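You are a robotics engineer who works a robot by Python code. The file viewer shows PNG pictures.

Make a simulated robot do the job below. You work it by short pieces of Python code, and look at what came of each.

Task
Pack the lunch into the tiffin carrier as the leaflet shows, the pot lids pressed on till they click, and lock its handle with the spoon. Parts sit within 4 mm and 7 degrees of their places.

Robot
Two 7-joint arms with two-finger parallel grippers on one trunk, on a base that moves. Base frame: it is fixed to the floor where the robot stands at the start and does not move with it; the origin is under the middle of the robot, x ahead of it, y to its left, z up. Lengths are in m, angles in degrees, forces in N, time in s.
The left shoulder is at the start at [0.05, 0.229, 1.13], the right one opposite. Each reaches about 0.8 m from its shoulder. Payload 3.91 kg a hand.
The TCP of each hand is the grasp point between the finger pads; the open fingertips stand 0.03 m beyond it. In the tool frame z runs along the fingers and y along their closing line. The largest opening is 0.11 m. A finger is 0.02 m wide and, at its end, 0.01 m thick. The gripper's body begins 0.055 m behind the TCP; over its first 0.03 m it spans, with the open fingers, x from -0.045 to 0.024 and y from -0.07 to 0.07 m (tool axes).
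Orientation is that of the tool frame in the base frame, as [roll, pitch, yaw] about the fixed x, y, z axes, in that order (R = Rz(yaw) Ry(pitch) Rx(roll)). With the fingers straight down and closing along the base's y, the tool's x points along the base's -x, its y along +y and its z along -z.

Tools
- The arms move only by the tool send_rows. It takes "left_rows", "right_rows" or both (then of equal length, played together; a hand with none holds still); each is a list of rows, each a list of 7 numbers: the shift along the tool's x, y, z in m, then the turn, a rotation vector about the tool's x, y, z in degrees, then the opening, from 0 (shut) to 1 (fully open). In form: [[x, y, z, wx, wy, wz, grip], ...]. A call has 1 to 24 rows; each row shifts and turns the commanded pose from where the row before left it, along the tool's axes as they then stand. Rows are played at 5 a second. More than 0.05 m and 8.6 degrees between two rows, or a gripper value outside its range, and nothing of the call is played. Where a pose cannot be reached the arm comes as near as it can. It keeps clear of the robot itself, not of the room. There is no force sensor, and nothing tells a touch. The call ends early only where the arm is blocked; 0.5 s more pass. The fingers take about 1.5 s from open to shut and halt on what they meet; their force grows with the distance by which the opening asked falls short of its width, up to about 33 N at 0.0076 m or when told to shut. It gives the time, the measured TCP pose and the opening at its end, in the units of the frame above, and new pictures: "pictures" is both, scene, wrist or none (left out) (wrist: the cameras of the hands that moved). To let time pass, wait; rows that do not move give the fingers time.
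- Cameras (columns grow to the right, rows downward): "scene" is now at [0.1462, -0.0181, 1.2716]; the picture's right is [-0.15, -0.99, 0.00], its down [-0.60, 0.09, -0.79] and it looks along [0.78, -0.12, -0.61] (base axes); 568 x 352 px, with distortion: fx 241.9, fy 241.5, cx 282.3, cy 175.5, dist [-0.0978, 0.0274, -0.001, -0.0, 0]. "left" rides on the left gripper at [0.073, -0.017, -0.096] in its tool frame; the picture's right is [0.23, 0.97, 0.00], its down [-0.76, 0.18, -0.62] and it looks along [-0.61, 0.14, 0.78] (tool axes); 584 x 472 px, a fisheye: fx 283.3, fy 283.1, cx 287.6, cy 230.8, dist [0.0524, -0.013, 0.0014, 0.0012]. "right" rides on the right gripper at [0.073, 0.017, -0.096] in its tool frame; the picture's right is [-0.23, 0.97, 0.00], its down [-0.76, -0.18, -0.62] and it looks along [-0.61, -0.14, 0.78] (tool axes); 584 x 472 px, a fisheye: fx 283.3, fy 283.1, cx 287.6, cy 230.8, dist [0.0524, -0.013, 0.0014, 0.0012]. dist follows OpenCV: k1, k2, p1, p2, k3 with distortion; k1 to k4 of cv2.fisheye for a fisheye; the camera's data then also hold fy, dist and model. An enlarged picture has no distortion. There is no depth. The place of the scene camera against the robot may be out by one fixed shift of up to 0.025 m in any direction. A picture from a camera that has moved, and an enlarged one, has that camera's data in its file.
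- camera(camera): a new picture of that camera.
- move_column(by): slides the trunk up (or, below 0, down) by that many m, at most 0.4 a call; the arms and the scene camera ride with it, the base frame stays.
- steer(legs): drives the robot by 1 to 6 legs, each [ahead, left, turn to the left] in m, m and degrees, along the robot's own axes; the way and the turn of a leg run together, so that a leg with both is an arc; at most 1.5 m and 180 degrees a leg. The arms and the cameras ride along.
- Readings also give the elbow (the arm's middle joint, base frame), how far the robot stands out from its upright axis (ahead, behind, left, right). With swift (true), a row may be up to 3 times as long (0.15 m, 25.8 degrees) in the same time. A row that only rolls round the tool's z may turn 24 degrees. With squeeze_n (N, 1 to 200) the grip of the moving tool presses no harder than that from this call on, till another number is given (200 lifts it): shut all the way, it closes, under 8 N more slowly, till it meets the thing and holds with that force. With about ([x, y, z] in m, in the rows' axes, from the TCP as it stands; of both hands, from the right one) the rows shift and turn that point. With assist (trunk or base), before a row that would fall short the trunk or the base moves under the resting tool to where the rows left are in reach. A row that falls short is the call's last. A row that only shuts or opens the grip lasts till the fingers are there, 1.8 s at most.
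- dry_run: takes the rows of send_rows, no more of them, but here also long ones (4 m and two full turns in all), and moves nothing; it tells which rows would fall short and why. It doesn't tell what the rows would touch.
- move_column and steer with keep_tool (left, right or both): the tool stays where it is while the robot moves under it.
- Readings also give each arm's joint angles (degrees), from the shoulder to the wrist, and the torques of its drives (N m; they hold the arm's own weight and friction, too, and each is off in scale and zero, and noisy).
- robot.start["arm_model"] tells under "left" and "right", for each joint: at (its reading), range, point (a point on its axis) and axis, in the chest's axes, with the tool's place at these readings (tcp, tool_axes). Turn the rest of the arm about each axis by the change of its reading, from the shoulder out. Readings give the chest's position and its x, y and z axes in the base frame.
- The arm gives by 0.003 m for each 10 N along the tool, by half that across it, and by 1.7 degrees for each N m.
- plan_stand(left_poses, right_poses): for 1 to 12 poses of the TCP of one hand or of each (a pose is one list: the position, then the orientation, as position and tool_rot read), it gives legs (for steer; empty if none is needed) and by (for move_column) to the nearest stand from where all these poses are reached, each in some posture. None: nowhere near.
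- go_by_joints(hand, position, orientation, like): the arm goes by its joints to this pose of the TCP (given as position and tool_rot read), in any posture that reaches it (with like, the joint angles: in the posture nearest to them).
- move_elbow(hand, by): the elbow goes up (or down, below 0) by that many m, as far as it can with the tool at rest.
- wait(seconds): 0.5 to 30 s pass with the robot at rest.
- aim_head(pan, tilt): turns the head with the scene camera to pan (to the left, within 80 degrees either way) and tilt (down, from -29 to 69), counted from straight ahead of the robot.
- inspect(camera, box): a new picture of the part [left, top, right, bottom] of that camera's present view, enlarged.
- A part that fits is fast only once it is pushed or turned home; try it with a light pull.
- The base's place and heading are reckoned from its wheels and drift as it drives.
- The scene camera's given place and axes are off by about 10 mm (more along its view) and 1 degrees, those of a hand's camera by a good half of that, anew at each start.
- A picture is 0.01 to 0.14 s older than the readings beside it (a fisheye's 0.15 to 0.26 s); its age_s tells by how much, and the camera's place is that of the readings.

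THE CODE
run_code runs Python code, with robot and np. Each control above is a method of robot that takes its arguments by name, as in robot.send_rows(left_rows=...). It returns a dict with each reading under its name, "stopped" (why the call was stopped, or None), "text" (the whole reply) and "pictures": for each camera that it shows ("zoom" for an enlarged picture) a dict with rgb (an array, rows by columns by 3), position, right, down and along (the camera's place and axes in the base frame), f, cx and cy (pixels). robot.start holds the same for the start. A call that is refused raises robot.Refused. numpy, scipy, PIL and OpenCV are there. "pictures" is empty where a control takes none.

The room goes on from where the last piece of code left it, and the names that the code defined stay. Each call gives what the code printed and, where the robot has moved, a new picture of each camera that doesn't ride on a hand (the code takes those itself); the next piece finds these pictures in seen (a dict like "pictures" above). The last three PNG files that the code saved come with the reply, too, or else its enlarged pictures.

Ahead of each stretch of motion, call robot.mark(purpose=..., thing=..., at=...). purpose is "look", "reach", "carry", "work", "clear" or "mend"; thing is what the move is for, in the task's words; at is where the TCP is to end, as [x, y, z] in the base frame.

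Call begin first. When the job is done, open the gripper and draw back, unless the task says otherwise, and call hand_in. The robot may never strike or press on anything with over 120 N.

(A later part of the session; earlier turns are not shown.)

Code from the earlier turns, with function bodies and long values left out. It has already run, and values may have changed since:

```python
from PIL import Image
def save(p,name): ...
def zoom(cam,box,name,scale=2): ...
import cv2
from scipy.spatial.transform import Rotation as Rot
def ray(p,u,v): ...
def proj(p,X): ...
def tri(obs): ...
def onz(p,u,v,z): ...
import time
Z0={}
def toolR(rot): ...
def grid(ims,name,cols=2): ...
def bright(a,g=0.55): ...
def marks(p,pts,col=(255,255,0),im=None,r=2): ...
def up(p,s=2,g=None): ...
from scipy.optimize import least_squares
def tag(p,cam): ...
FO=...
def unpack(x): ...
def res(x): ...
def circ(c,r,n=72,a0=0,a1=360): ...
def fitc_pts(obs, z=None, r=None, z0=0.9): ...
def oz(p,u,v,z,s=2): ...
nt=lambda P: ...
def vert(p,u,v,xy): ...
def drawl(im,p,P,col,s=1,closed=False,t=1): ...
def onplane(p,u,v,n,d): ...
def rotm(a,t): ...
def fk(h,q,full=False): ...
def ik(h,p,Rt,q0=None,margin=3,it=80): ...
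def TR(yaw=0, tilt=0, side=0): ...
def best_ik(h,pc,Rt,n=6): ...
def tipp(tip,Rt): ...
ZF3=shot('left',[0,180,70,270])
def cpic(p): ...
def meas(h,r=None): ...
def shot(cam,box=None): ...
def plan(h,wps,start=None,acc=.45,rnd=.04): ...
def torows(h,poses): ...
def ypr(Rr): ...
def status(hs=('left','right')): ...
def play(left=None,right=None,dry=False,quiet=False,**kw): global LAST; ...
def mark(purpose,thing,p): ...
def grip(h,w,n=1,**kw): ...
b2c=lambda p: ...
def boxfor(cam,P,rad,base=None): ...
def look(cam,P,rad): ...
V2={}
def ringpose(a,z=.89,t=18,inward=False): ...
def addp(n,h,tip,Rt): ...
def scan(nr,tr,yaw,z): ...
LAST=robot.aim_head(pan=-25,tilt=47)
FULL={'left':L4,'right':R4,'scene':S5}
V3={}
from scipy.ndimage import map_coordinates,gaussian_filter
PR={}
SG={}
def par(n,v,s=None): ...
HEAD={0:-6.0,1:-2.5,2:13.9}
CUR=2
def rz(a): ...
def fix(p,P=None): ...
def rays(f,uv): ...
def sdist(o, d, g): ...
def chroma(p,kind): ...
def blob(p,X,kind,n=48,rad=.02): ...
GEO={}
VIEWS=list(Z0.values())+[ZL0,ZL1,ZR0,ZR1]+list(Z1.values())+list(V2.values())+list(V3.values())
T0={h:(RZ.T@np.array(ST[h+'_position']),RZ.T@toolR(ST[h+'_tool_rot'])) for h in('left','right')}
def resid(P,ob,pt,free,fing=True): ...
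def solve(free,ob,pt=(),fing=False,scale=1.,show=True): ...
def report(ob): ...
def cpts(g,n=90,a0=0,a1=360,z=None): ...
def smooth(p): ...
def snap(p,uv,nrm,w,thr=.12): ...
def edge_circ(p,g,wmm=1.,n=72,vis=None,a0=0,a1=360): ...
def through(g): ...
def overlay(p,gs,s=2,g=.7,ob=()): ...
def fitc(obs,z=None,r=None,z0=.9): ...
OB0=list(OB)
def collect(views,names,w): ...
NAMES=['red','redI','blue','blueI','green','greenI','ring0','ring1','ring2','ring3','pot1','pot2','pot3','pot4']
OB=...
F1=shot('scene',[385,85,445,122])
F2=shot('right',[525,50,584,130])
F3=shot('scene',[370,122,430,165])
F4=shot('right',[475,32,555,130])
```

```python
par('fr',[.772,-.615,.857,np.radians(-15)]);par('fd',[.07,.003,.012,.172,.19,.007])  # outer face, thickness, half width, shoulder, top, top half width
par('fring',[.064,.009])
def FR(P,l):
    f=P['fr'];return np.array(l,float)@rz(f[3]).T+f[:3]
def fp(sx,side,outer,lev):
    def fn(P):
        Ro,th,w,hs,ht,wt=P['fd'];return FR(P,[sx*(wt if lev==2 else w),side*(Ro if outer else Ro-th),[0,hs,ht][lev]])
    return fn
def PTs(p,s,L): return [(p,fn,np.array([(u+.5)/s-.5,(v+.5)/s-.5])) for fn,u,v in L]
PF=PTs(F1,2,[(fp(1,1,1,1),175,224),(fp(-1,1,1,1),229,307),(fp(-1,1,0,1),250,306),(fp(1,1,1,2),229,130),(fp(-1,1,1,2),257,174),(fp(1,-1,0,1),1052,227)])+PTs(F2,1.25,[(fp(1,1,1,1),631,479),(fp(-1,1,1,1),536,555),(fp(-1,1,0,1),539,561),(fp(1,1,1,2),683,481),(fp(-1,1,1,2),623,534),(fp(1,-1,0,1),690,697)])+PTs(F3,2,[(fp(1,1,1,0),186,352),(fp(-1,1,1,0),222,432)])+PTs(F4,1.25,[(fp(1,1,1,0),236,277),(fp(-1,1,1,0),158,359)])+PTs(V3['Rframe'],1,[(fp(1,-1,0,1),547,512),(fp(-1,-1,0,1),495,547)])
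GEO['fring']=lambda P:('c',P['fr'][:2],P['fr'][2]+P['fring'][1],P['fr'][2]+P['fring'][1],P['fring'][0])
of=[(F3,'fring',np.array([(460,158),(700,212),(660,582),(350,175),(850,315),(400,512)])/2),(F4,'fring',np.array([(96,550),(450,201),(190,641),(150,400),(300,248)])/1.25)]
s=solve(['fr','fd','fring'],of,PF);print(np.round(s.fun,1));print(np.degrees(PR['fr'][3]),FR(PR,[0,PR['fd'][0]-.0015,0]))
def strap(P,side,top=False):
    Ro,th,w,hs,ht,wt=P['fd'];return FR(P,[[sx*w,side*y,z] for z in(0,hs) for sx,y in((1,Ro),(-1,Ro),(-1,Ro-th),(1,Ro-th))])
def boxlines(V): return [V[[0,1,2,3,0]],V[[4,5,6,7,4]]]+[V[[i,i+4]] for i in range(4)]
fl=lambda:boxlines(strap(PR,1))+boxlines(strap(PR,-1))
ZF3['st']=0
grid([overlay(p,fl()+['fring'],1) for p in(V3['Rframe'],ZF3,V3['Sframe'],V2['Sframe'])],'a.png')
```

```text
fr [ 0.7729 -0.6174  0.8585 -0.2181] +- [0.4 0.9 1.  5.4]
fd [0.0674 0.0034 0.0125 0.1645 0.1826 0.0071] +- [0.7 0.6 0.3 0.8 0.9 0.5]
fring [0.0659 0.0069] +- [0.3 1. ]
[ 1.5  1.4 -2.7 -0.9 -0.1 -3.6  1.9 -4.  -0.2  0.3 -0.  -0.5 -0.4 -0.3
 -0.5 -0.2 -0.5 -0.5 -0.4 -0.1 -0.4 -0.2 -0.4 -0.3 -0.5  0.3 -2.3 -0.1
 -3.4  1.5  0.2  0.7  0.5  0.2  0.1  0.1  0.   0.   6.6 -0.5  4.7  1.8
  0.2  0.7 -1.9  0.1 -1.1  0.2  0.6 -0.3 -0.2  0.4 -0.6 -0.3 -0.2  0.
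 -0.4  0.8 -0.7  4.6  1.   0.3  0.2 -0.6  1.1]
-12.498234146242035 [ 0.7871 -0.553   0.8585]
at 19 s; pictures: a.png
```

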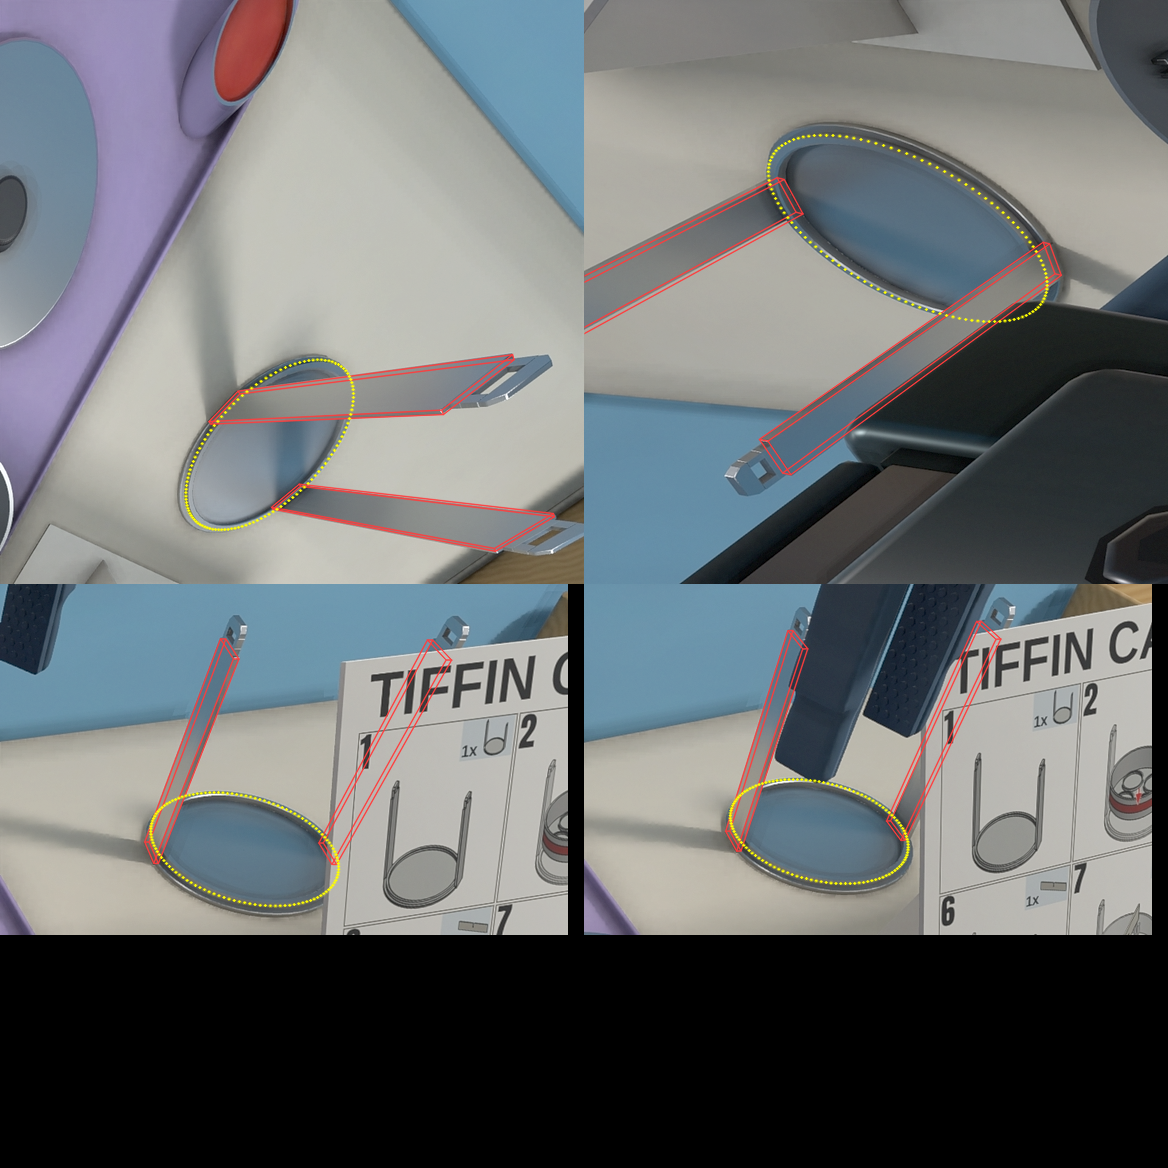

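```python
GRP={}
def grp(p):
    if 'g' not in p:
        key=(p['cam'],)+tuple(np.round(p['position'],3))+tuple(np.round(p['along'],2))
        for k,v in GRP.items():
            if k[0]==key[0] and np.abs(np.array(k[1:4])-p['position']).max()<.0012 and np.abs(np.array(k[4:])-p['along']).max()<.007: p['g']=v;break
        else:
            p['g']=GRP[key]='g%d%s'%(len(GRP),p['cam'][0]);par(p['g'],np.zeros(6),[.0015]*3+[np.radians(.15)]*3 if p['cam']=='scene' else [.0005]*3+[np.radians(.08)]*3)
    return p['g']
def fix(p,P=None):
    g_=grp(p);P=PR if P is None else P;c=P['c'+p['cam']]+P[g_];Mx=p.get('M')
    if Mx is None:
        u,_,vt=np.linalg.svd(np.stack([p['right'],p['down'],p['along']],1));Mx=p['M']=u@vt
    st=p.setdefault('st',CUR);o=p['position']+Mx@c[:3];M2=Mx@cv2.Rodrigues(c[3:])[0]
    if p['cam']=='scene': o=o+rz(np.radians(HEAD[st]))@P['sh']
    if 'st%d'%st in P:
        s=P['st%d'%st];Q=rz(s[2]);c0=np.array([.6,-.15,0]);o=Q@(o-c0)+c0+[s[0],s[1],0];M2=Q@M2
    q=dict(p);q['position']=o;q['right'],q['down'],q['along']=M2.T;return q
class Rec(dict):
    def __getitem__(s,k): s.used.add(k);return dict.__getitem__(s,k)
def hulldist(f,q,V):
    uv=proj(f,V);hh=uv[cv2.convexHull(uv.astype(np.float32),returnPoints=False)[:,0]];e=np.roll(hh,-1,0)-hh;n=np.stack([e[:,1],-e[:,0]],1);n/=np.linalg.norm(n,axis=1)[:,None]+1e-12
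    n*=np.sign(((hh-hh.mean(0))*n).sum(1))[:,None];return ((q[:,None]-hh)*n).sum(2).max(1)
def b_edge(p,n,q,wt=1.):
    def fn(P):
        f=fix(p,P);g=GEO[n](P) if isinstance(n,str) else n(P);o,d=rays(f,q)
        if g[0]=='l':
            nn=np.cross(g[1]-o,g[2]-o);r=d@nn/np.linalg.norm(nn)
        else: s,t=sdist(o,d,g);r=s/t
        return r*1000*wt*np.sqrt(min(1,12/len(q)))
    return fn
def b_pt(p,X,uv,wt=1.):
    def fn(P):
        o,d=rays(fix(p,P),uv);v=X(P)-o;return wt*np.cross(v/np.linalg.norm(v),d[0])*1000
    return fn
def b_fing(h,p,sx,sy,u,v):
    def fn(P):
        X=T0[h][0]+T0[h][1]@(np.array([sx*.01,sy*.055,.03])+P['fg']*[sx,sy,1]);c0=np.array([.6,-.15,0]);s=P['st0'];X=rz(s[2])@(X-c0)+c0+[s[0],s[1],0]
        if p['cam']!='scene':
            Pp=dict(P);Pp[grp(p)]=np.zeros(6);P['c'+h];return (proj(fix(p,Pp),X)[0]-[u,v])/4
        return (proj(fix(p,P),X)[0]-[u,v])/4
    return fn
def solve(free,ob=(),pt=(),fing=False,scale=1.,show=True,extra=(),it=12,nuis=False):
    for o in list(ob)+list(pt): grp(o[0])
    if fing: [grp(o[1]) for o in FO]
    B=[b_edge(*o) for o in ob]+[b_pt(*o) for o in pt]+([b_fing(*o) for o in FO] if fing else [])+list(extra)
    used=[]
    for b in B: P=Rec(PR);P.used=set();b(P);used.append(P.used)
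    allu=set().union(*used);free=[k for k in (PR if free is None else free) if k in allu]
    if nuis: free+=[k for k in allu if k in GRP.values() and k not in free]
    ix=dict(zip(free,np.cumsum([0]+[len(PR[k]) for k in free])));N=sum(len(PR[k]) for k in free)
    for i in range(it):
        H=np.eye(N)*1e2;gv=np.zeros(N);rs=[]
        for b,u in zip(B,used):
            r=b(PR);rs.append(r);w=1/(1+(r/(scale*(3 if i<2 else 1)))**2);cols=[];J=[]
            for k in u:
                if k in ix:
                    for j in range(len(PR[k])):
                        PR[k][j]+=1e-6;J.append((b(PR)-r)/1e-6);PR[k][j]-=1e-6;cols.append(ix[k]+j)
            if not cols: continue
            J=np.array(J);H[np.ix_(cols,cols)]+=(J*w)@J.T;gv[cols]+=(J*w)@r
        for k in free:
            if SG[k]:
                c=np.arange(len(PR[k]))+ix[k];iv=np.ones(len(c))/SG[k][1]**2;H[c,c]+=iv;gv[c]+=iv*(PR[k]-SG[k][0])
        dx=-np.linalg.solve(H,gv)
        for k in free: PR[k]+=dx[ix[k]:ix[k]+len(PR[k])]
        if i>2 and np.abs(dx).max()<2e-5: break
    sd=np.sqrt(np.diag(np.linalg.inv(H)))
    if show:
        for k in free:
            if (k not in GRP.values() and show is True) or (show is not True and k in show): print(k,PR[k],'+-',np.round(1e3*sd[ix[k]:ix[k]+len(PR[k])],1))
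        a=np.abs(np.concatenate(rs));print('res med %.2f p90 %.2f'%(np.median(a),np.percentile(a,90)))
    return rs
PF+=PTs(ZF3,2,[(fp(-1,1,1,1),371,884),(fp(1,1,1,1),416,949),(fp(-1,1,1,0),940,486)])
t0=time.time();rs=solve(None,OB+of,PF,fing=True,it=8);print(time.time()-t0)
print([np.round(np.linalg.norm(r),1) for r in rs[len(OB)+2:]])
for k,v in GRP.items(): print(v,np.round(PR[v][:3]*1e3,1),np.round(np.degrees(PR[v][3:]),2))
```

```text
cleft [-0.0027  0.0027  0.0093 -0.0098 -0.0044 -0.0083] +- [0.2 0.6 1.2 0.9 1.1 1.2]
cright [ 0.0034  0.0007  0.0087  0.0028 -0.0031  0.0043] +- [0.3 0.6 1.1 0.9 1.1 1.3]
cscene [ 0.0066 -0.0002  0.0139  0.0053  0.012   0.0099] +- [4.9 5.2 4.8 1.6 1.9 1.8]
sh [ 0.0042 -0.0082 -0.0147] +- [3.9 4.9 5.8]
st0 [-0.0001  0.006   0.0015] +- [1.3 0.7 1.2]
st1 [-0.      0.0053  0.0035] +- [0.6 0.6 1.3]
fg [-0.0004  0.0005 -0.0009] +- [0.2 0.4 0.9]
zt [0.8664] +- [1.5]
lid [0.0097 0.0223] +- [0.2 0.1]
rb [0.0181] +- [0.]
lidA [0.5051 0.0569] +- [0.7 0.7]
lidB [ 0.4968 -0.022 ] +- [0.6 0.6]
lidC [ 0.6124 -0.005 ] +- [0.6 0.6]
lidD [ 0.4926 -0.3915] +- [0.8 0.5]
ball1 [0.5099 0.1296] +- [0.7 0.8]
ball2 [0.6112 0.1463] +- [0.7 0.8]
ball3 [ 0.903  -0.2599] +- [0.8 0.7]
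ball4 [ 0.8251 -0.1462] +- [0.7 0.6]
tin [0.9179 0.0642 0.061 ] +- [1.5 0.1 0.1]
red [ 0.5375 -0.1604] +- [0.6 0.4]
blue [ 0.6207 -0.3409] +- [0.6 0.5]
green [ 0.7232 -0.1169] +- [0.5 0.5]
ring [0.0348 0.0229 0.0205 0.877 ] +- [  0.1   0.  100.    1.5]
redyaw [1.0146] +- [1.8]
pot [0.895  0.0186] +- [1.5 0. ]
pot1 [0.5931 0.0809] +- [0.6 0.7]
pot2 [ 0.6908 -0.2164] +- [0.6 0.5]
pot3 [ 0.8903 -0.1402] +- [0.7 0.7]
pot4 [ 0.8953 -0.3993] +- [0.8 0.8]
fr [ 0.7769 -0.6169  0.862  -0.2125] +- [1.  1.3 1.8 4.4]
fd [0.0678 0.0036 0.0125 0.1647 0.1826 0.0071] +- [0.5 0.5 0.2 0.7 0.7 0.4]
fring [0.066  0.0068] +- [0.4 0.8]
res med 0.12 p90 0.53
10.55329704284668
[np.float64(0.4), np.float64(0.4), np.float64(0.3), np.float64(0.5), np.float64(0.6), np.float64(3.1), np.float64(1.1), np.float64(0.4), np.float64(0.2), np.float64(7.0), np.float64(0.8), np.float64(2.1), np.float64(0.5), np.float64(0.5), np.float64(0.7), np.float64(1.3), np.float64(4.8), np.float64(1.3), np.float64(1.0), np.float64(0.3), np.float64(1.3), np.float64(0.4), np.float64(0.2), np.float64(0.5), np.float64(0.3), np.float64(1.2), np.float64(0.0), np.float64(1.0), np.float64(1.3), np.float64(0.1), np.float64(0.3)]
g0s [-0.5 -0.1 -0.1] [-0.   -0.01 -0.01]
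g1l [-0.4 -0.4 -0. ] [ 0.06 -0.    0.  ]
g2r [0.2 0.1 0.1] [-0.03 -0.02 -0.  ]
g3l [ 0.2 -0.2  0.1] [ 0.02 -0.01 -0.04]
g4l [-0.5  0.5  0.2] [-0.07  0.03 -0.01]
g5r [0.5 0.1 0.5] [0.01 0.04 0.  ]
g6s [ 0.5 -0.5  1.2] [0.   0.02 0.  ]
g7l [0.1 0.3 0.1] [-0.04 -0.06  0.02]
g8r [ 0.3  0.1 -0.6] [ 0.01  0.05 -0.01]
g9s [ 0.5  1.3 -0.6] [-0.03  0.03  0.04]
g10r [0.1 0.1 0.1] [-0.02 -0.01  0.04]
g11s [-0.3 -0.8  0. ] [ 0.04 -0.02 -0.01]
at 19 s; pictures: none, as the robot has not moved
```

```python
def unit(a): return np.array([np.cos(np.radians(a)),np.sin(np.radians(a)),0])
ry=np.degrees(PR['redyaw'][0])-45
gL=np.r_[PR['red'],0]+.0626*unit(ry+180);RL=TR(90+ry)
fy=np.degrees(PR['fr'][3]);RF=TR(fy-180,-10);gF=FR(PR,[0,PR['fd'][0]-.0016,.157])
print(gL,ry,gF,fy)
PL=plan('left',[(gL+[0,0,.985],RL,.026,.12)])
PR_=plan('right',[(np.array([.735,-.43,1.135]),TR(-175,-8),None,.2),(gF-.085*RF[:,2],RF,.035,.15)])
play(PL,PR_,dry=True)
play(plan('left',[(gL+[0,0,.92],RL,.026,.3)]),plan('right',[(gF-.085*RF[:,2],RF,.035,.3),(gF,RF,.035,.15),(gF+[0,0,.08],RF,.035,.3)]),dry=True)
```

```text
[ 0.4765 -0.1747  0.    ] 13.13171637652119 [ 0.7908 -0.5521  1.019 ] -12.173450697473099
every row is in reach
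every row is in reach
at 19 s; pictures: scene
```

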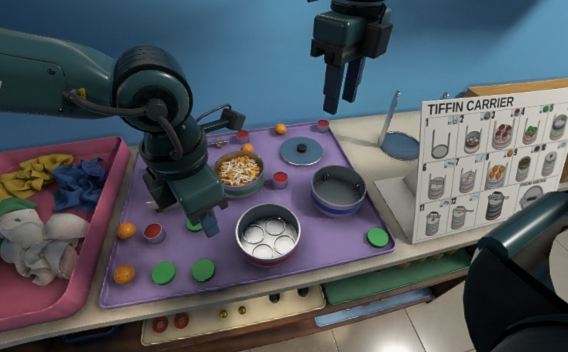

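```python
mark('reach','carrier frame and red tin',gF)
play(PL,PR_)
def full(*cams):
    for c in cams: FULL[c]=shot(c)
    return [FULL[c]['rgb'] for c in cams]
grid(full('left','right'),'a.png');full('scene')
V4=dict(Lred=look('left',np.r_[PR['red'],.9],.075),Rfr=look('right',FR(PR,[0,.02,.02]),.09),Rtop=look('right',FR(PR,[0,.066,.17]),.03),Sfr=look('scene',FR(PR,[0,.06,.18]),.06))
grid([overlay(V4[k],NAMES+fl()+['fring'],1) for k in V4],'b.png')
```

```text
["left joints allow a turn about the tool's z of: [180.0, -160.0]", "right joints allow a turn about the tool's z of: [150.0, -190.0]"]
left [ 0.4763 -0.1745  0.9851] [103.2  -0.   -0.1] err mm [-0.2  0.2  0.1] deg [-0.02  0.1   0.07] open 0.0262 q [101.8, -15.6, -111.6, 89.2, -77.1, 65.9, 9.1] elb [0.4362 0.0961 1.2931]
right [ 0.7761 -0.5491  1.1008] [167.72  -9.8    0.1 ] err mm [-0.2 -0.1 -1.9] deg [ 0.14  0.17 -0.11] open 0.0348 q [107.0, 66.1, -107.6, 58.5, -86.0, 82.5, 17.8] elb [ 0.4454 -0.551   1.2793]
at 22 s; pictures: scene, a.png, b.png
```

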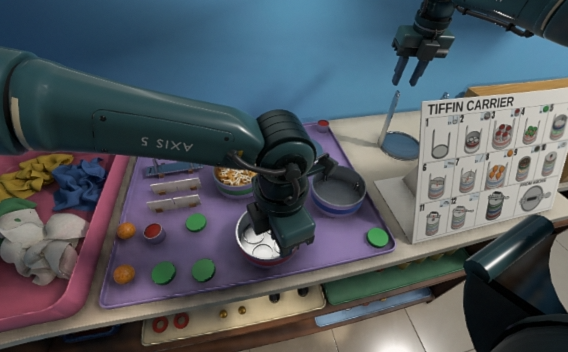

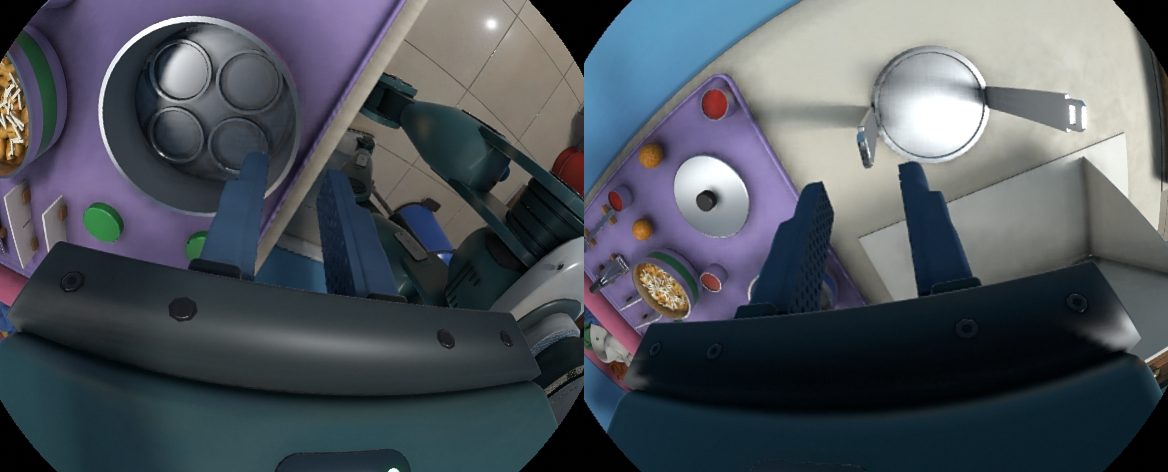

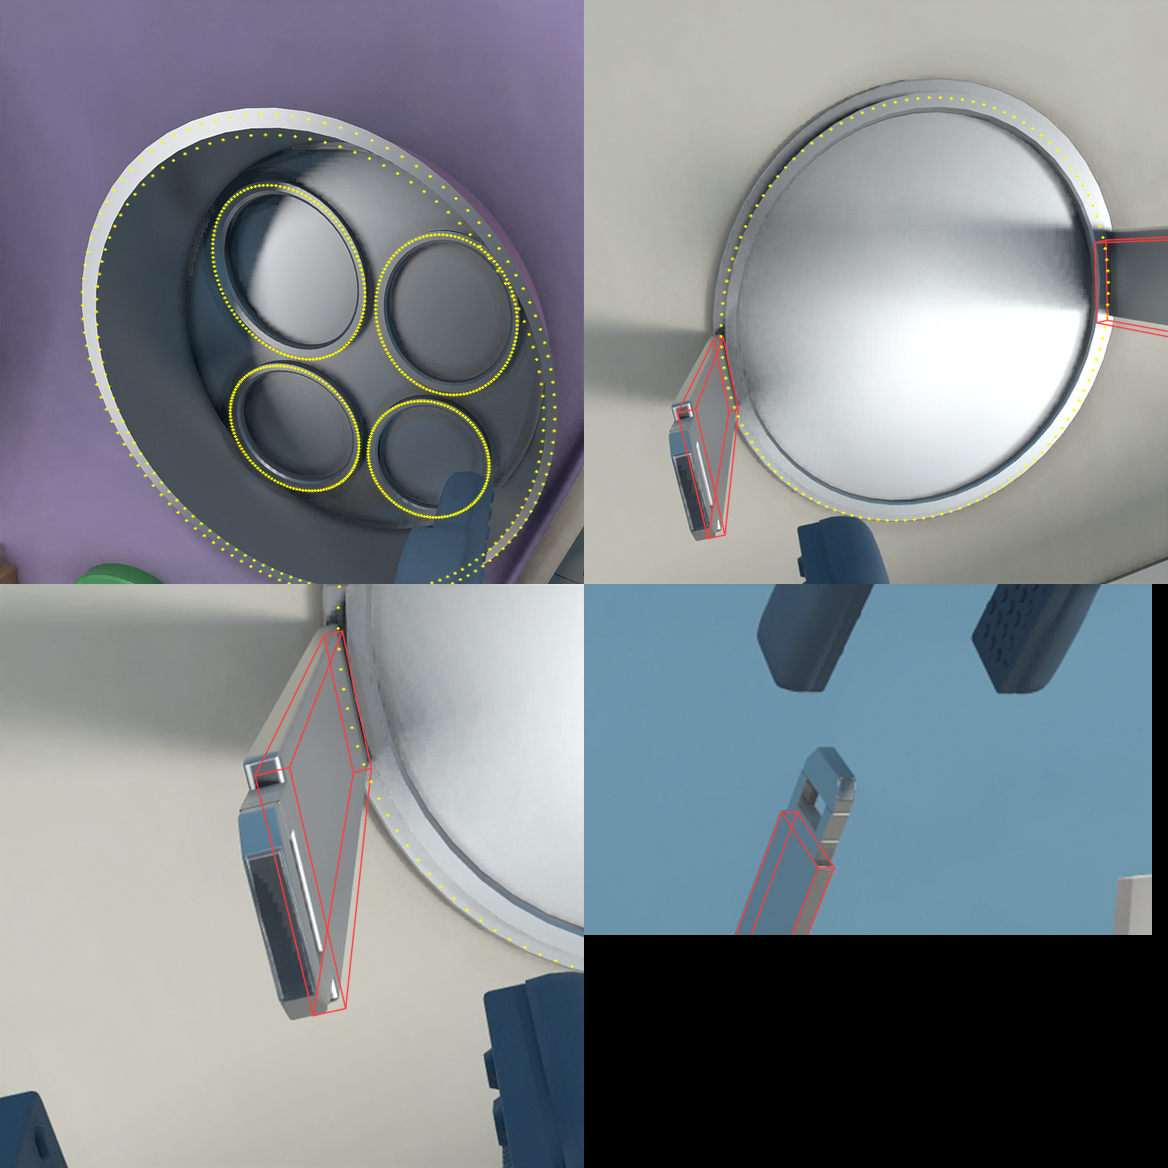

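```python
V4.update(Rp4=look('right',np.r_[PR['pot4'],.885],.04),Rb=shot('right',[10,135,170,250]),Rg=shot('right',[35,235,155,325]),Llid=shot('left',[70,185,220,275]),Lg=shot('left',[0,10,90,190]),Lred2=shot('left',[95,10,305,222]))
def addblobs(views,names):
    ob=[]
    for p in views:
        for n in names:
            q=blob(p,np.r_[PR[n],PR['zt'][0]+(.01 if n[0]=='l' else .018)],'green' if n[0]=='l' else 'orange')
            if q is not None and abs(np.median(sdist(*rays(fix(p),q),GEO[n](PR))[0]))<.002: ob.append((p,n,q))
    return ob
LB=['lidA','lidB','lidC','lidD','ball1','ball2','ball3','ball4']
PF+=PTs(V4['Rtop'],1,[(fp(1,1,1,1),244,176),(fp(1,1,0,1),280,168),(fp(-1,1,0,1),339,415)])+PTs(V4['Rfr'],1,[(fp(1,1,1,0),131,334)])
R4b=look('right',FR(PR,[0,-.066,.165]),.03);V4['Rtop2']=R4b
o4=addblobs(V4.values(),LB)
for w in(1.5,.8):
    o5=collect(V4.values(),NAMES,w)+collect([V4['Rfr']],['fring'],w)
    rs=solve(None,OB+of+o4+o5,PF,fing=True,it=6,show=w<1)
grid([overlay(V4[k],NAMES+fl()+['fring'],1) for k in('Lred2','Rfr','Rtop2','Rb')],'b.png')
```

```text
cleft [-0.0027  0.0029  0.0094 -0.0089 -0.0038 -0.0094] +- [0.2 0.6 1.1 0.8 0.9 1. ]
cright [ 0.0036  0.0009  0.0085  0.003  -0.0027  0.0031] +- [0.3 0.6 1.  0.8 0.9 1. ]
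cscene [ 0.0065 -0.0005  0.014   0.0052  0.0111  0.0086] +- [4.9 5.1 4.8 1.6 1.7 1.7]
sh [ 0.0039 -0.0086 -0.0147] +- [3.9 4.9 5.7]
st0 [-0.0001  0.0054  0.0022] +- [0.9 0.7 1. ]
st1 [0.0002 0.0049 0.0043] +- [0.5 0.5 1.1]
fg [-0.0004  0.0004 -0.001 ] +- [0.2 0.4 0.9]
zt [0.8664] +- [1.3]
lid [0.0098 0.0223] +- [0.2 0. ]
rb [0.018] +- [0.]
lidA [0.5048 0.0563] +- [0.5 0.6]
lidB [ 0.4967 -0.0226] +- [0.5 0.5]
lidC [ 0.6122 -0.0054] +- [0.5 0.5]
lidD [ 0.4932 -0.3923] +- [0.5 0.4]
ball1 [0.5096 0.1291] +- [0.6 0.7]
ball2 [0.6108 0.1459] +- [0.6 0.7]
ball3 [ 0.9035 -0.2598] +- [0.5 0.5]
ball4 [ 0.8255 -0.1461] +- [0.5 0.5]
tin [0.918  0.0642 0.0611] +- [1.3 0.1 0.1]
red [ 0.5376 -0.161 ] +- [0.4 0.4]
blue [ 0.6213 -0.3413] +- [0.4 0.4]
green [ 0.7233 -0.1171] +- [0.4 0.4]
ring [0.0349 0.0229 0.0205 0.8771] +- [  0.    0.  100.    1.3]
redyaw [1.0163] +- [1.2]
pot [0.8949 0.0186] +- [1.3 0. ]
pot1 [0.5929 0.0806] +- [0.5 0.6]
pot2 [ 0.6912 -0.2166] +- [0.4 0.4]
pot3 [ 0.8905 -0.1399] +- [0.5 0.6]
pot4 [ 0.8963 -0.3993] +- [0.5 0.5]
fr [ 0.7772 -0.6175  0.8622 -0.2206] +- [0.6 0.6 1.4 2.8]
fd [0.0686 0.0037 0.0128 0.1649 0.1827 0.0072] +- [0.3 0.3 0.1 0.6 0.6 0.3]
fring [0.0665 0.0076] +- [0.2 0.7]
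res med 0.11 p90 0.54
at 22 s; pictures: b.png
```

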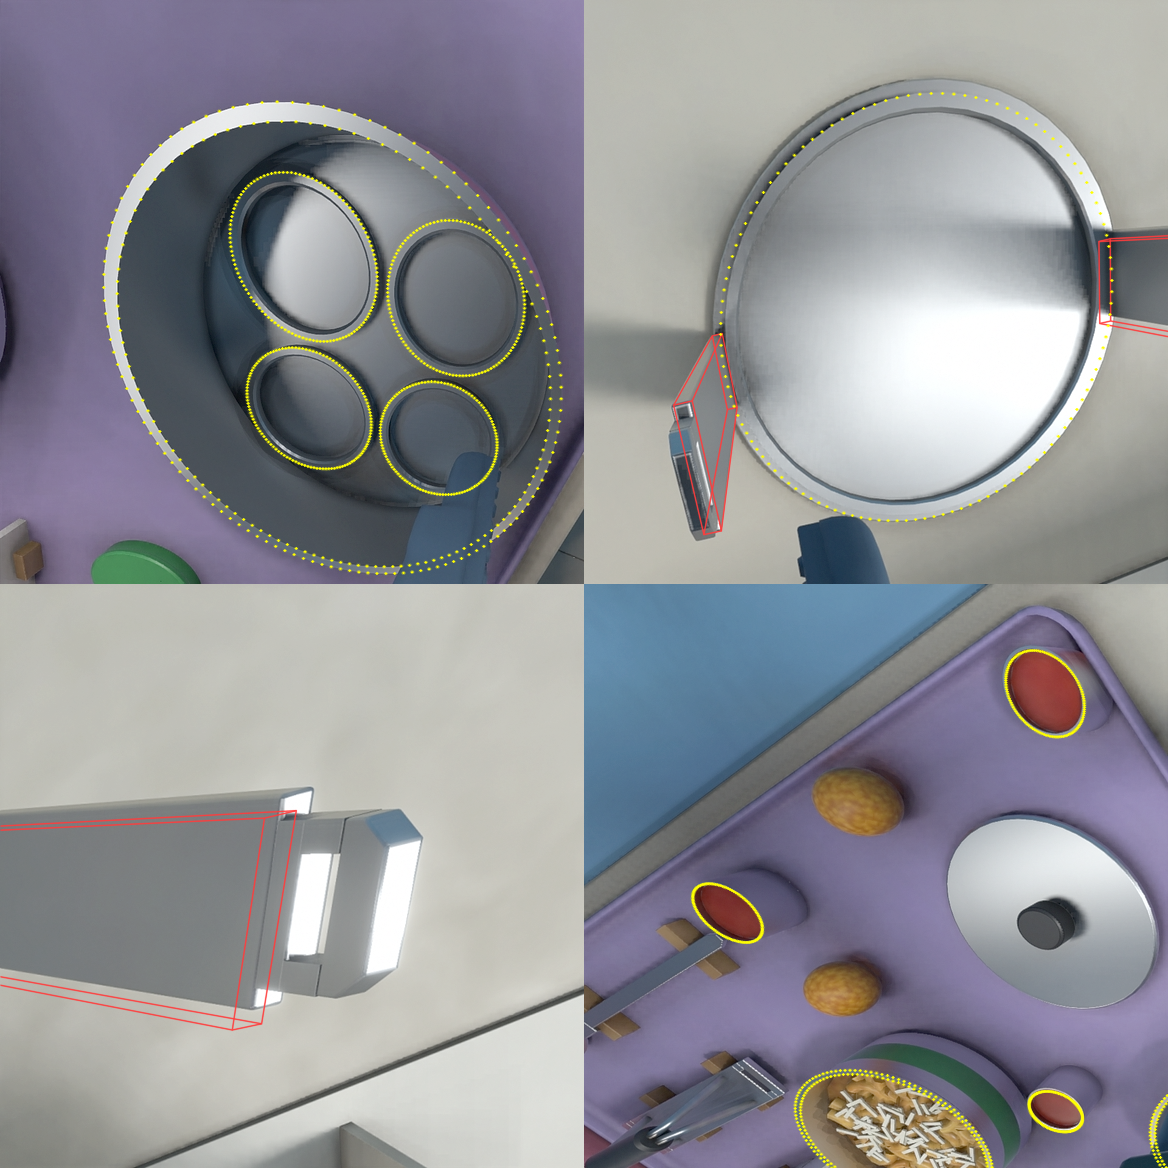

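```python
PF+=PTs(R4b,1,[(fp(1,-1,0,1),281,209),(fp(1,-1,1,1),313,203),(fp(-1,-1,0,1),252,425),(fp(-1,-1,1,1),281,419),(fp(1,-1,1,2),420,256),(fp(-1,-1,1,2),388,388),(fp(-1,-1,0,2),367,390)])
OB=OB+o4+o5
rs=solve(None,OB+of,PF,fing=True,it=8,show=['fr','fd','fring','cleft','cright','zt','red','tin'])
print([float(np.round(np.linalg.norm(r),1)) for r in rs[len(OB)+2:]])
Q=rz(PR['fr'][3]);o_=PR['fr'][:3]
def inframe(p,u,v,y): return Q.T@(onplane(fix(p),u,v,Q[:,1],Q[:,1]@o_+y)-o_)
yi=-(PR['fd'][0]-PR['fd'][1])
for n,(u,v) in dict(slotBotFar=(303,270),slotTopFar=(340,268),slotBotNear=(287,375),slotTopNear=(321,381),tabFar=(345,234),tabNear=(316,411),cham=(371,236)).items(): print(n,inframe(R4b,u,v,yi))
grid([overlay(V4[k],fl()+['fring'],1) for k in('Rtop','Rtop2')],'b.png')
```

```text
cleft [-0.0027  0.0029  0.0093 -0.009  -0.0038 -0.0095] +- [0.2 0.6 1.1 0.8 0.9 1. ]
cright [ 0.0036  0.001   0.0083  0.0034 -0.0026  0.0032] +- [0.3 0.6 1.  0.8 0.9 1. ]
zt [0.8663] +- [1.3]
tin [0.9179 0.0643 0.0611] +- [1.3 0.1 0.1]
red [ 0.5377 -0.161 ] +- [0.4 0.4]
fr [ 0.7779 -0.6188  0.8625 -0.2059] +- [0.6 0.6 1.4 1.6]
fd [0.0697 0.0036 0.0128 0.1645 0.1826 0.0069] +- [0.2 0.2 0.1 0.6 0.6 0.1]
fring [0.067  0.0064] +- [0.2 0.7]
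res med 0.11 p90 0.55
[0.6, 0.4, 0.6, 0.5, 0.4, 0.2, 0.7, 0.7, 0.9, 6.9, 0.7, 1.4, 0.9, 0.4, 1.0, 1.1, 8.1, 5.1, 1.3, 0.2, 1.6, 1.0, 0.5, 0.6, 4.9, 2.2, 1.1, 1.1, 0.8, 0.4, 3.2, 2.5, 0.7, 0.1, 0.4, 0.1, 1.6, 0.5, 2.3, 2.4, 0.1, 0.3]
slotBotFar [ 0.0063 -0.0661  0.1698]
slotTopFar [ 0.0065 -0.0661  0.1758]
slotBotNear [-0.0059 -0.0661  0.1698]
slotTopNear [-0.0061 -0.0661  0.1758]
tabFar [ 0.0101 -0.0661  0.1757]
tabNear [-0.0097 -0.0661  0.1758]
cham [ 0.0098 -0.0661  0.1798]
at 22 s; pictures: b.png
```

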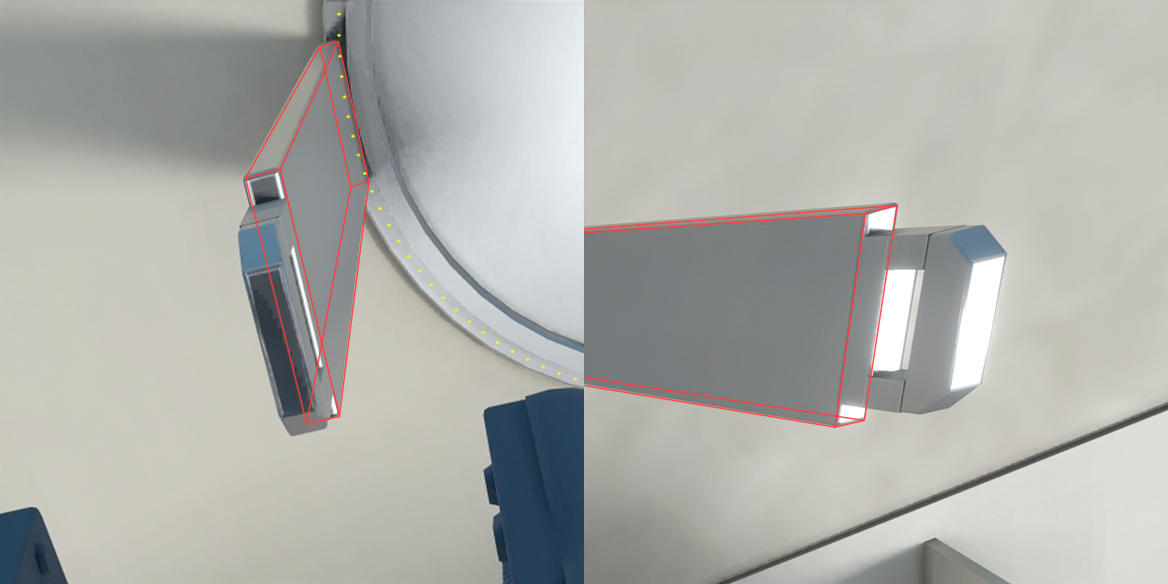

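```python
ry=np.degrees(PR['redyaw'][0])-45
gL=np.r_[PR['red'],.92]+.0624*unit(ry+180);RL=TR(90+ry)
fy=np.degrees(PR['fr'][3]);RF=TR(fy-180,-10);gF=FR(PR,[0,.0679,.157])
mark('reach','carrier frame and red tin',gF)
play(plan('left',[(gL,RL,.022,.08)]),plan('right',[(gF,RF,.024,.09)]))
play([(gL,RL,0)],[(gF,RF,0)])
grid(full('left','right'),'a.png');print(LAST['right_joint torques'],LAST['left_joint torques'])
```

```text
["left joints allow a turn about the tool's z of: [180.0, -160.0]", "right joints allow a turn about the tool's z of: [160.0, -180.0]"]
left [ 0.4774 -0.1762  0.9183] [103.2   0.1  -0.2] err mm [ 0.4 -0.9 -1.7] deg [ 0.05  0.22 -0.03] open 0.0222 q [91.0, -17.2, -116.0, 84.5, -86.1, 64.0, 9.8] elb [0.4417 0.0893 1.239 ]
right [ 0.7906 -0.5517  1.0191] [168.37  -9.8   -0.19] err mm [-1.1  0.6 -0.4] deg [-0.15  0.24  0.16] open 0.0235 q [97.1, 62.3, -112.1, 52.2, -80.3, 70.2, 14.5] elb [ 0.4622 -0.5356  1.2552]
["left joints allow a turn about the tool's z of: [180.0, -160.0]", "right joints allow a turn about the tool's z of: [160.0, -180.0]"]
left [ 0.4774 -0.1762  0.9183] [103.3   0.    0. ] err mm [ 0.4 -0.9 -1.7] deg [ 0.   -0.    0.07] open 0.003 q [91.0, -17.2, -116.1, 84.5, -86.1, 64.0, 9.9] elb [0.4417 0.0893 1.239 ]
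right [ 0.7907 -0.5521  1.0189] [168.5  -9.9  -0. ] err mm [-1.   0.2 -0.6] deg [0.02 0.1  0.3 ] open 0.004 q [97.0, 62.3, -112.0, 52.1, -80.1, 70.1, 14.3] elb [ 0.4637 -0.5357  1.2527]
[12.42, -1.23, 4.94, -0.51, 0.0, -0.17, 0.03] [10.08, 0.94, 4.94, 0.05, -0.1, -0.2, 0.05]
at 25 s; pictures: scene, a.png
```

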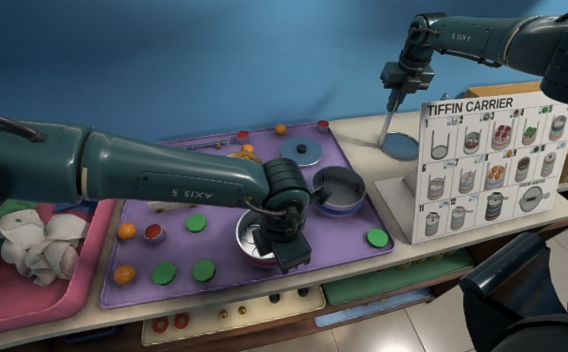

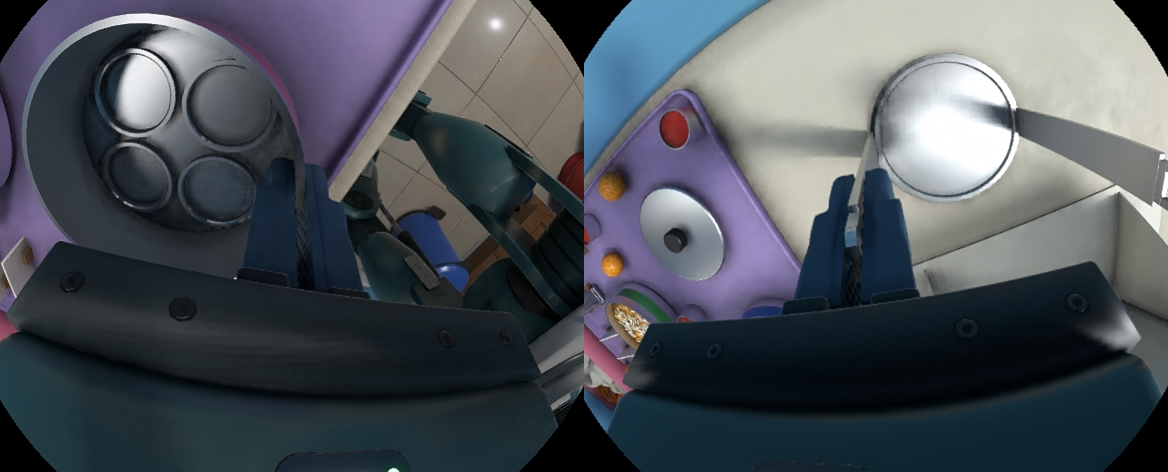

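```python
GRASP_F=meas('right');FR0=PR['fr'].copy()
mark('carry','carrier frame and red tin',gF+[0,0,.012])
play(plan('left',[(gL+[0,0,.03],RL,0,.05)]),plan('right',[(gF+[0,0,.012],RF,0,.02)]))
print(LAST['right_joint torques'],LAST['left_joint torques'])
full('left','right','scene')
a=look('right',FR(PR,[0,.0,.02]),.085);b=look('scene',FR(PR,[0,.03,.02]),.075)
grid([overlay(a,fl()+['fring'],1),overlay(b,fl()+['fring'],1)],'a.png')
```

```text
["left joints allow a turn about the tool's z of: [180.0, -160.0]", "right joints allow a turn about the tool's z of: [160.0, -180.0]"]
left [ 0.4768 -0.1772  0.9494] [103.2  -0.2  -0.1] err mm [-0.2 -1.9 -0.6] deg [-0.22  0.05 -0.03] open 0.0029 q [94.4, -16.0, -112.7, 86.9, -84.0, 66.3, 10.0] elb [0.4401 0.0992 1.2579]
right [ 0.792  -0.5521  1.0296] [168.35  -9.9   -0.29] err mm [ 0.3  0.3 -1.9] deg [-0.27  0.16  0.14] open 0.0041 q [98.6, 62.6, -111.8, 52.8, -81.1, 71.7, 14.8] elb [ 0.4604 -0.538   1.2567]
[15.0, -1.19, 5.42, -1.43, -0.43, -0.2, -0.01] [10.13, 1.85, 5.04, -0.95, -0.16, 0.03, 0.02]
at 26 s; pictures: scene, a.png
```

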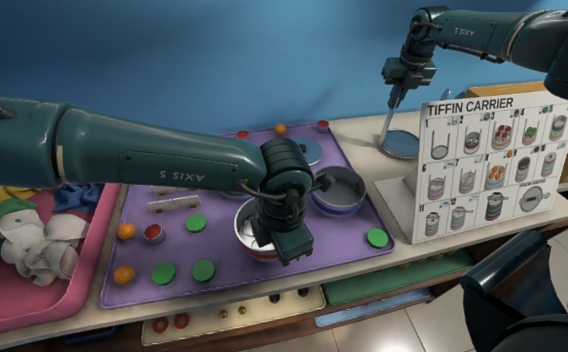

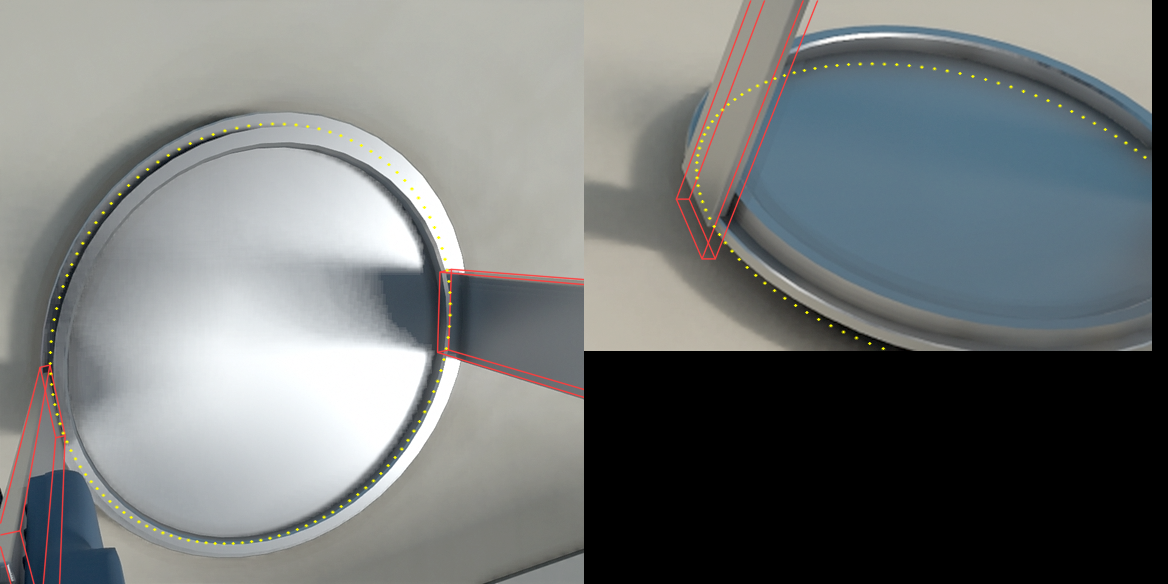

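```python
def T4(p,Rr): Tm=np.eye(4);Tm[:3,:3]=Rr;Tm[:3,3]=p;return Tm
F_in=np.linalg.inv(T4(*GRASP_F))@T4(FR0[:3],rz(FR0[3]))
def toolfor(inh,p,yaw=0,Rr=None):
    Tm=T4(p,rz(np.radians(yaw)) if Rr is None else Rr)@np.linalg.inv(inh);return Tm[:3,3],Tm[:3,:3]
W=np.array([.552,-.168,0])
wp=[(*toolfor(F_in,[.778,-.615,.945],-11),0,.12),(*toolfor(F_in,[.765,-.34,.955],-6),0,.15),(*toolfor(F_in,W+[0.01,-.01,.955]),0,.15),(*toolfor(F_in,W+[0,0,.88]),0,.08)]
PR_=plan('right',wp)
PL=plan('left',[(gL+[0,.02,.09],RL,0,.15),(np.array([.465,.09,1.115]),TR(95),0,.18)])
print(len(PL),len(PR_));play(PL,PR_,dry=True)
```

```text
11 27
every row is in reach
at 26 s; pictures: scene
```

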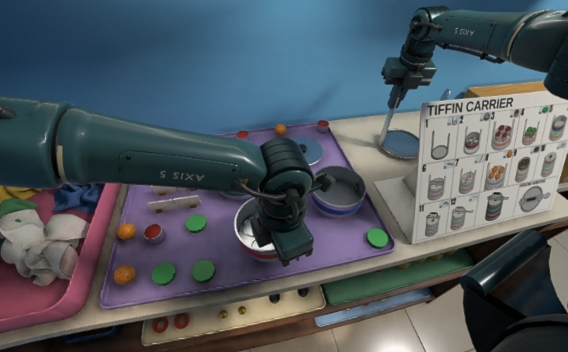

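```python
mark('carry','carrier frame',toolfor(F_in,W+[0,0,.8663])[0])
play(PL,PR_)
grid(full('left','right'),'a.png');full('scene')
Tm=T4(*meas('right'))@F_in;print(Tm[:3,3],Rot.from_matrix(Tm[:3,:3]).as_euler('xyz',degrees=True))
PR['fr'][:3]=Tm[:3,3];PR['fr'][3]=np.arctan2(Tm[1,0],Tm[0,0])
a=look('right',FR(PR,[0,.0,.02]),.085);b=look('scene',FR(PR,[0,.0,.03]),.1)
grid([overlay(a,fl()+['fring'],1),overlay(b,fl()+['fring'],1)],'b.png')
```

```text
["left joints allow a turn about the tool's z of: [150.0, -220.0]", "right joints allow a turn about the tool's z of: [70.0, -270.0]"]
left [0.4656 0.0884 1.1143] [95.2 -0.1  0. ] err mm [ 0.6 -1.6 -0.7] deg [-0.1  -0.01  0.2 ] open 0.0029 q [113.6, 37.1, -103.5, 119.7, -73.1, 81.9, -19.6] elb [0.3235 0.3534 1.3439]
right [ 0.5528 -0.0994  1.0359] [-179.53   -9.7    -0.19] err mm [ 1.8  0.7 -0.5] deg [-0.2   0.2   0.17] open 0.0041 q [105.5, 29.9, -110.4, 117.2, -93.4, 74.6, 100.1] elb [ 0.5375 -0.3879  1.3074]
[ 0.5535 -0.1678  0.8797] [-0.1982  0.1989  0.1701]
at 32 s; pictures: scene, a.png, b.png
```

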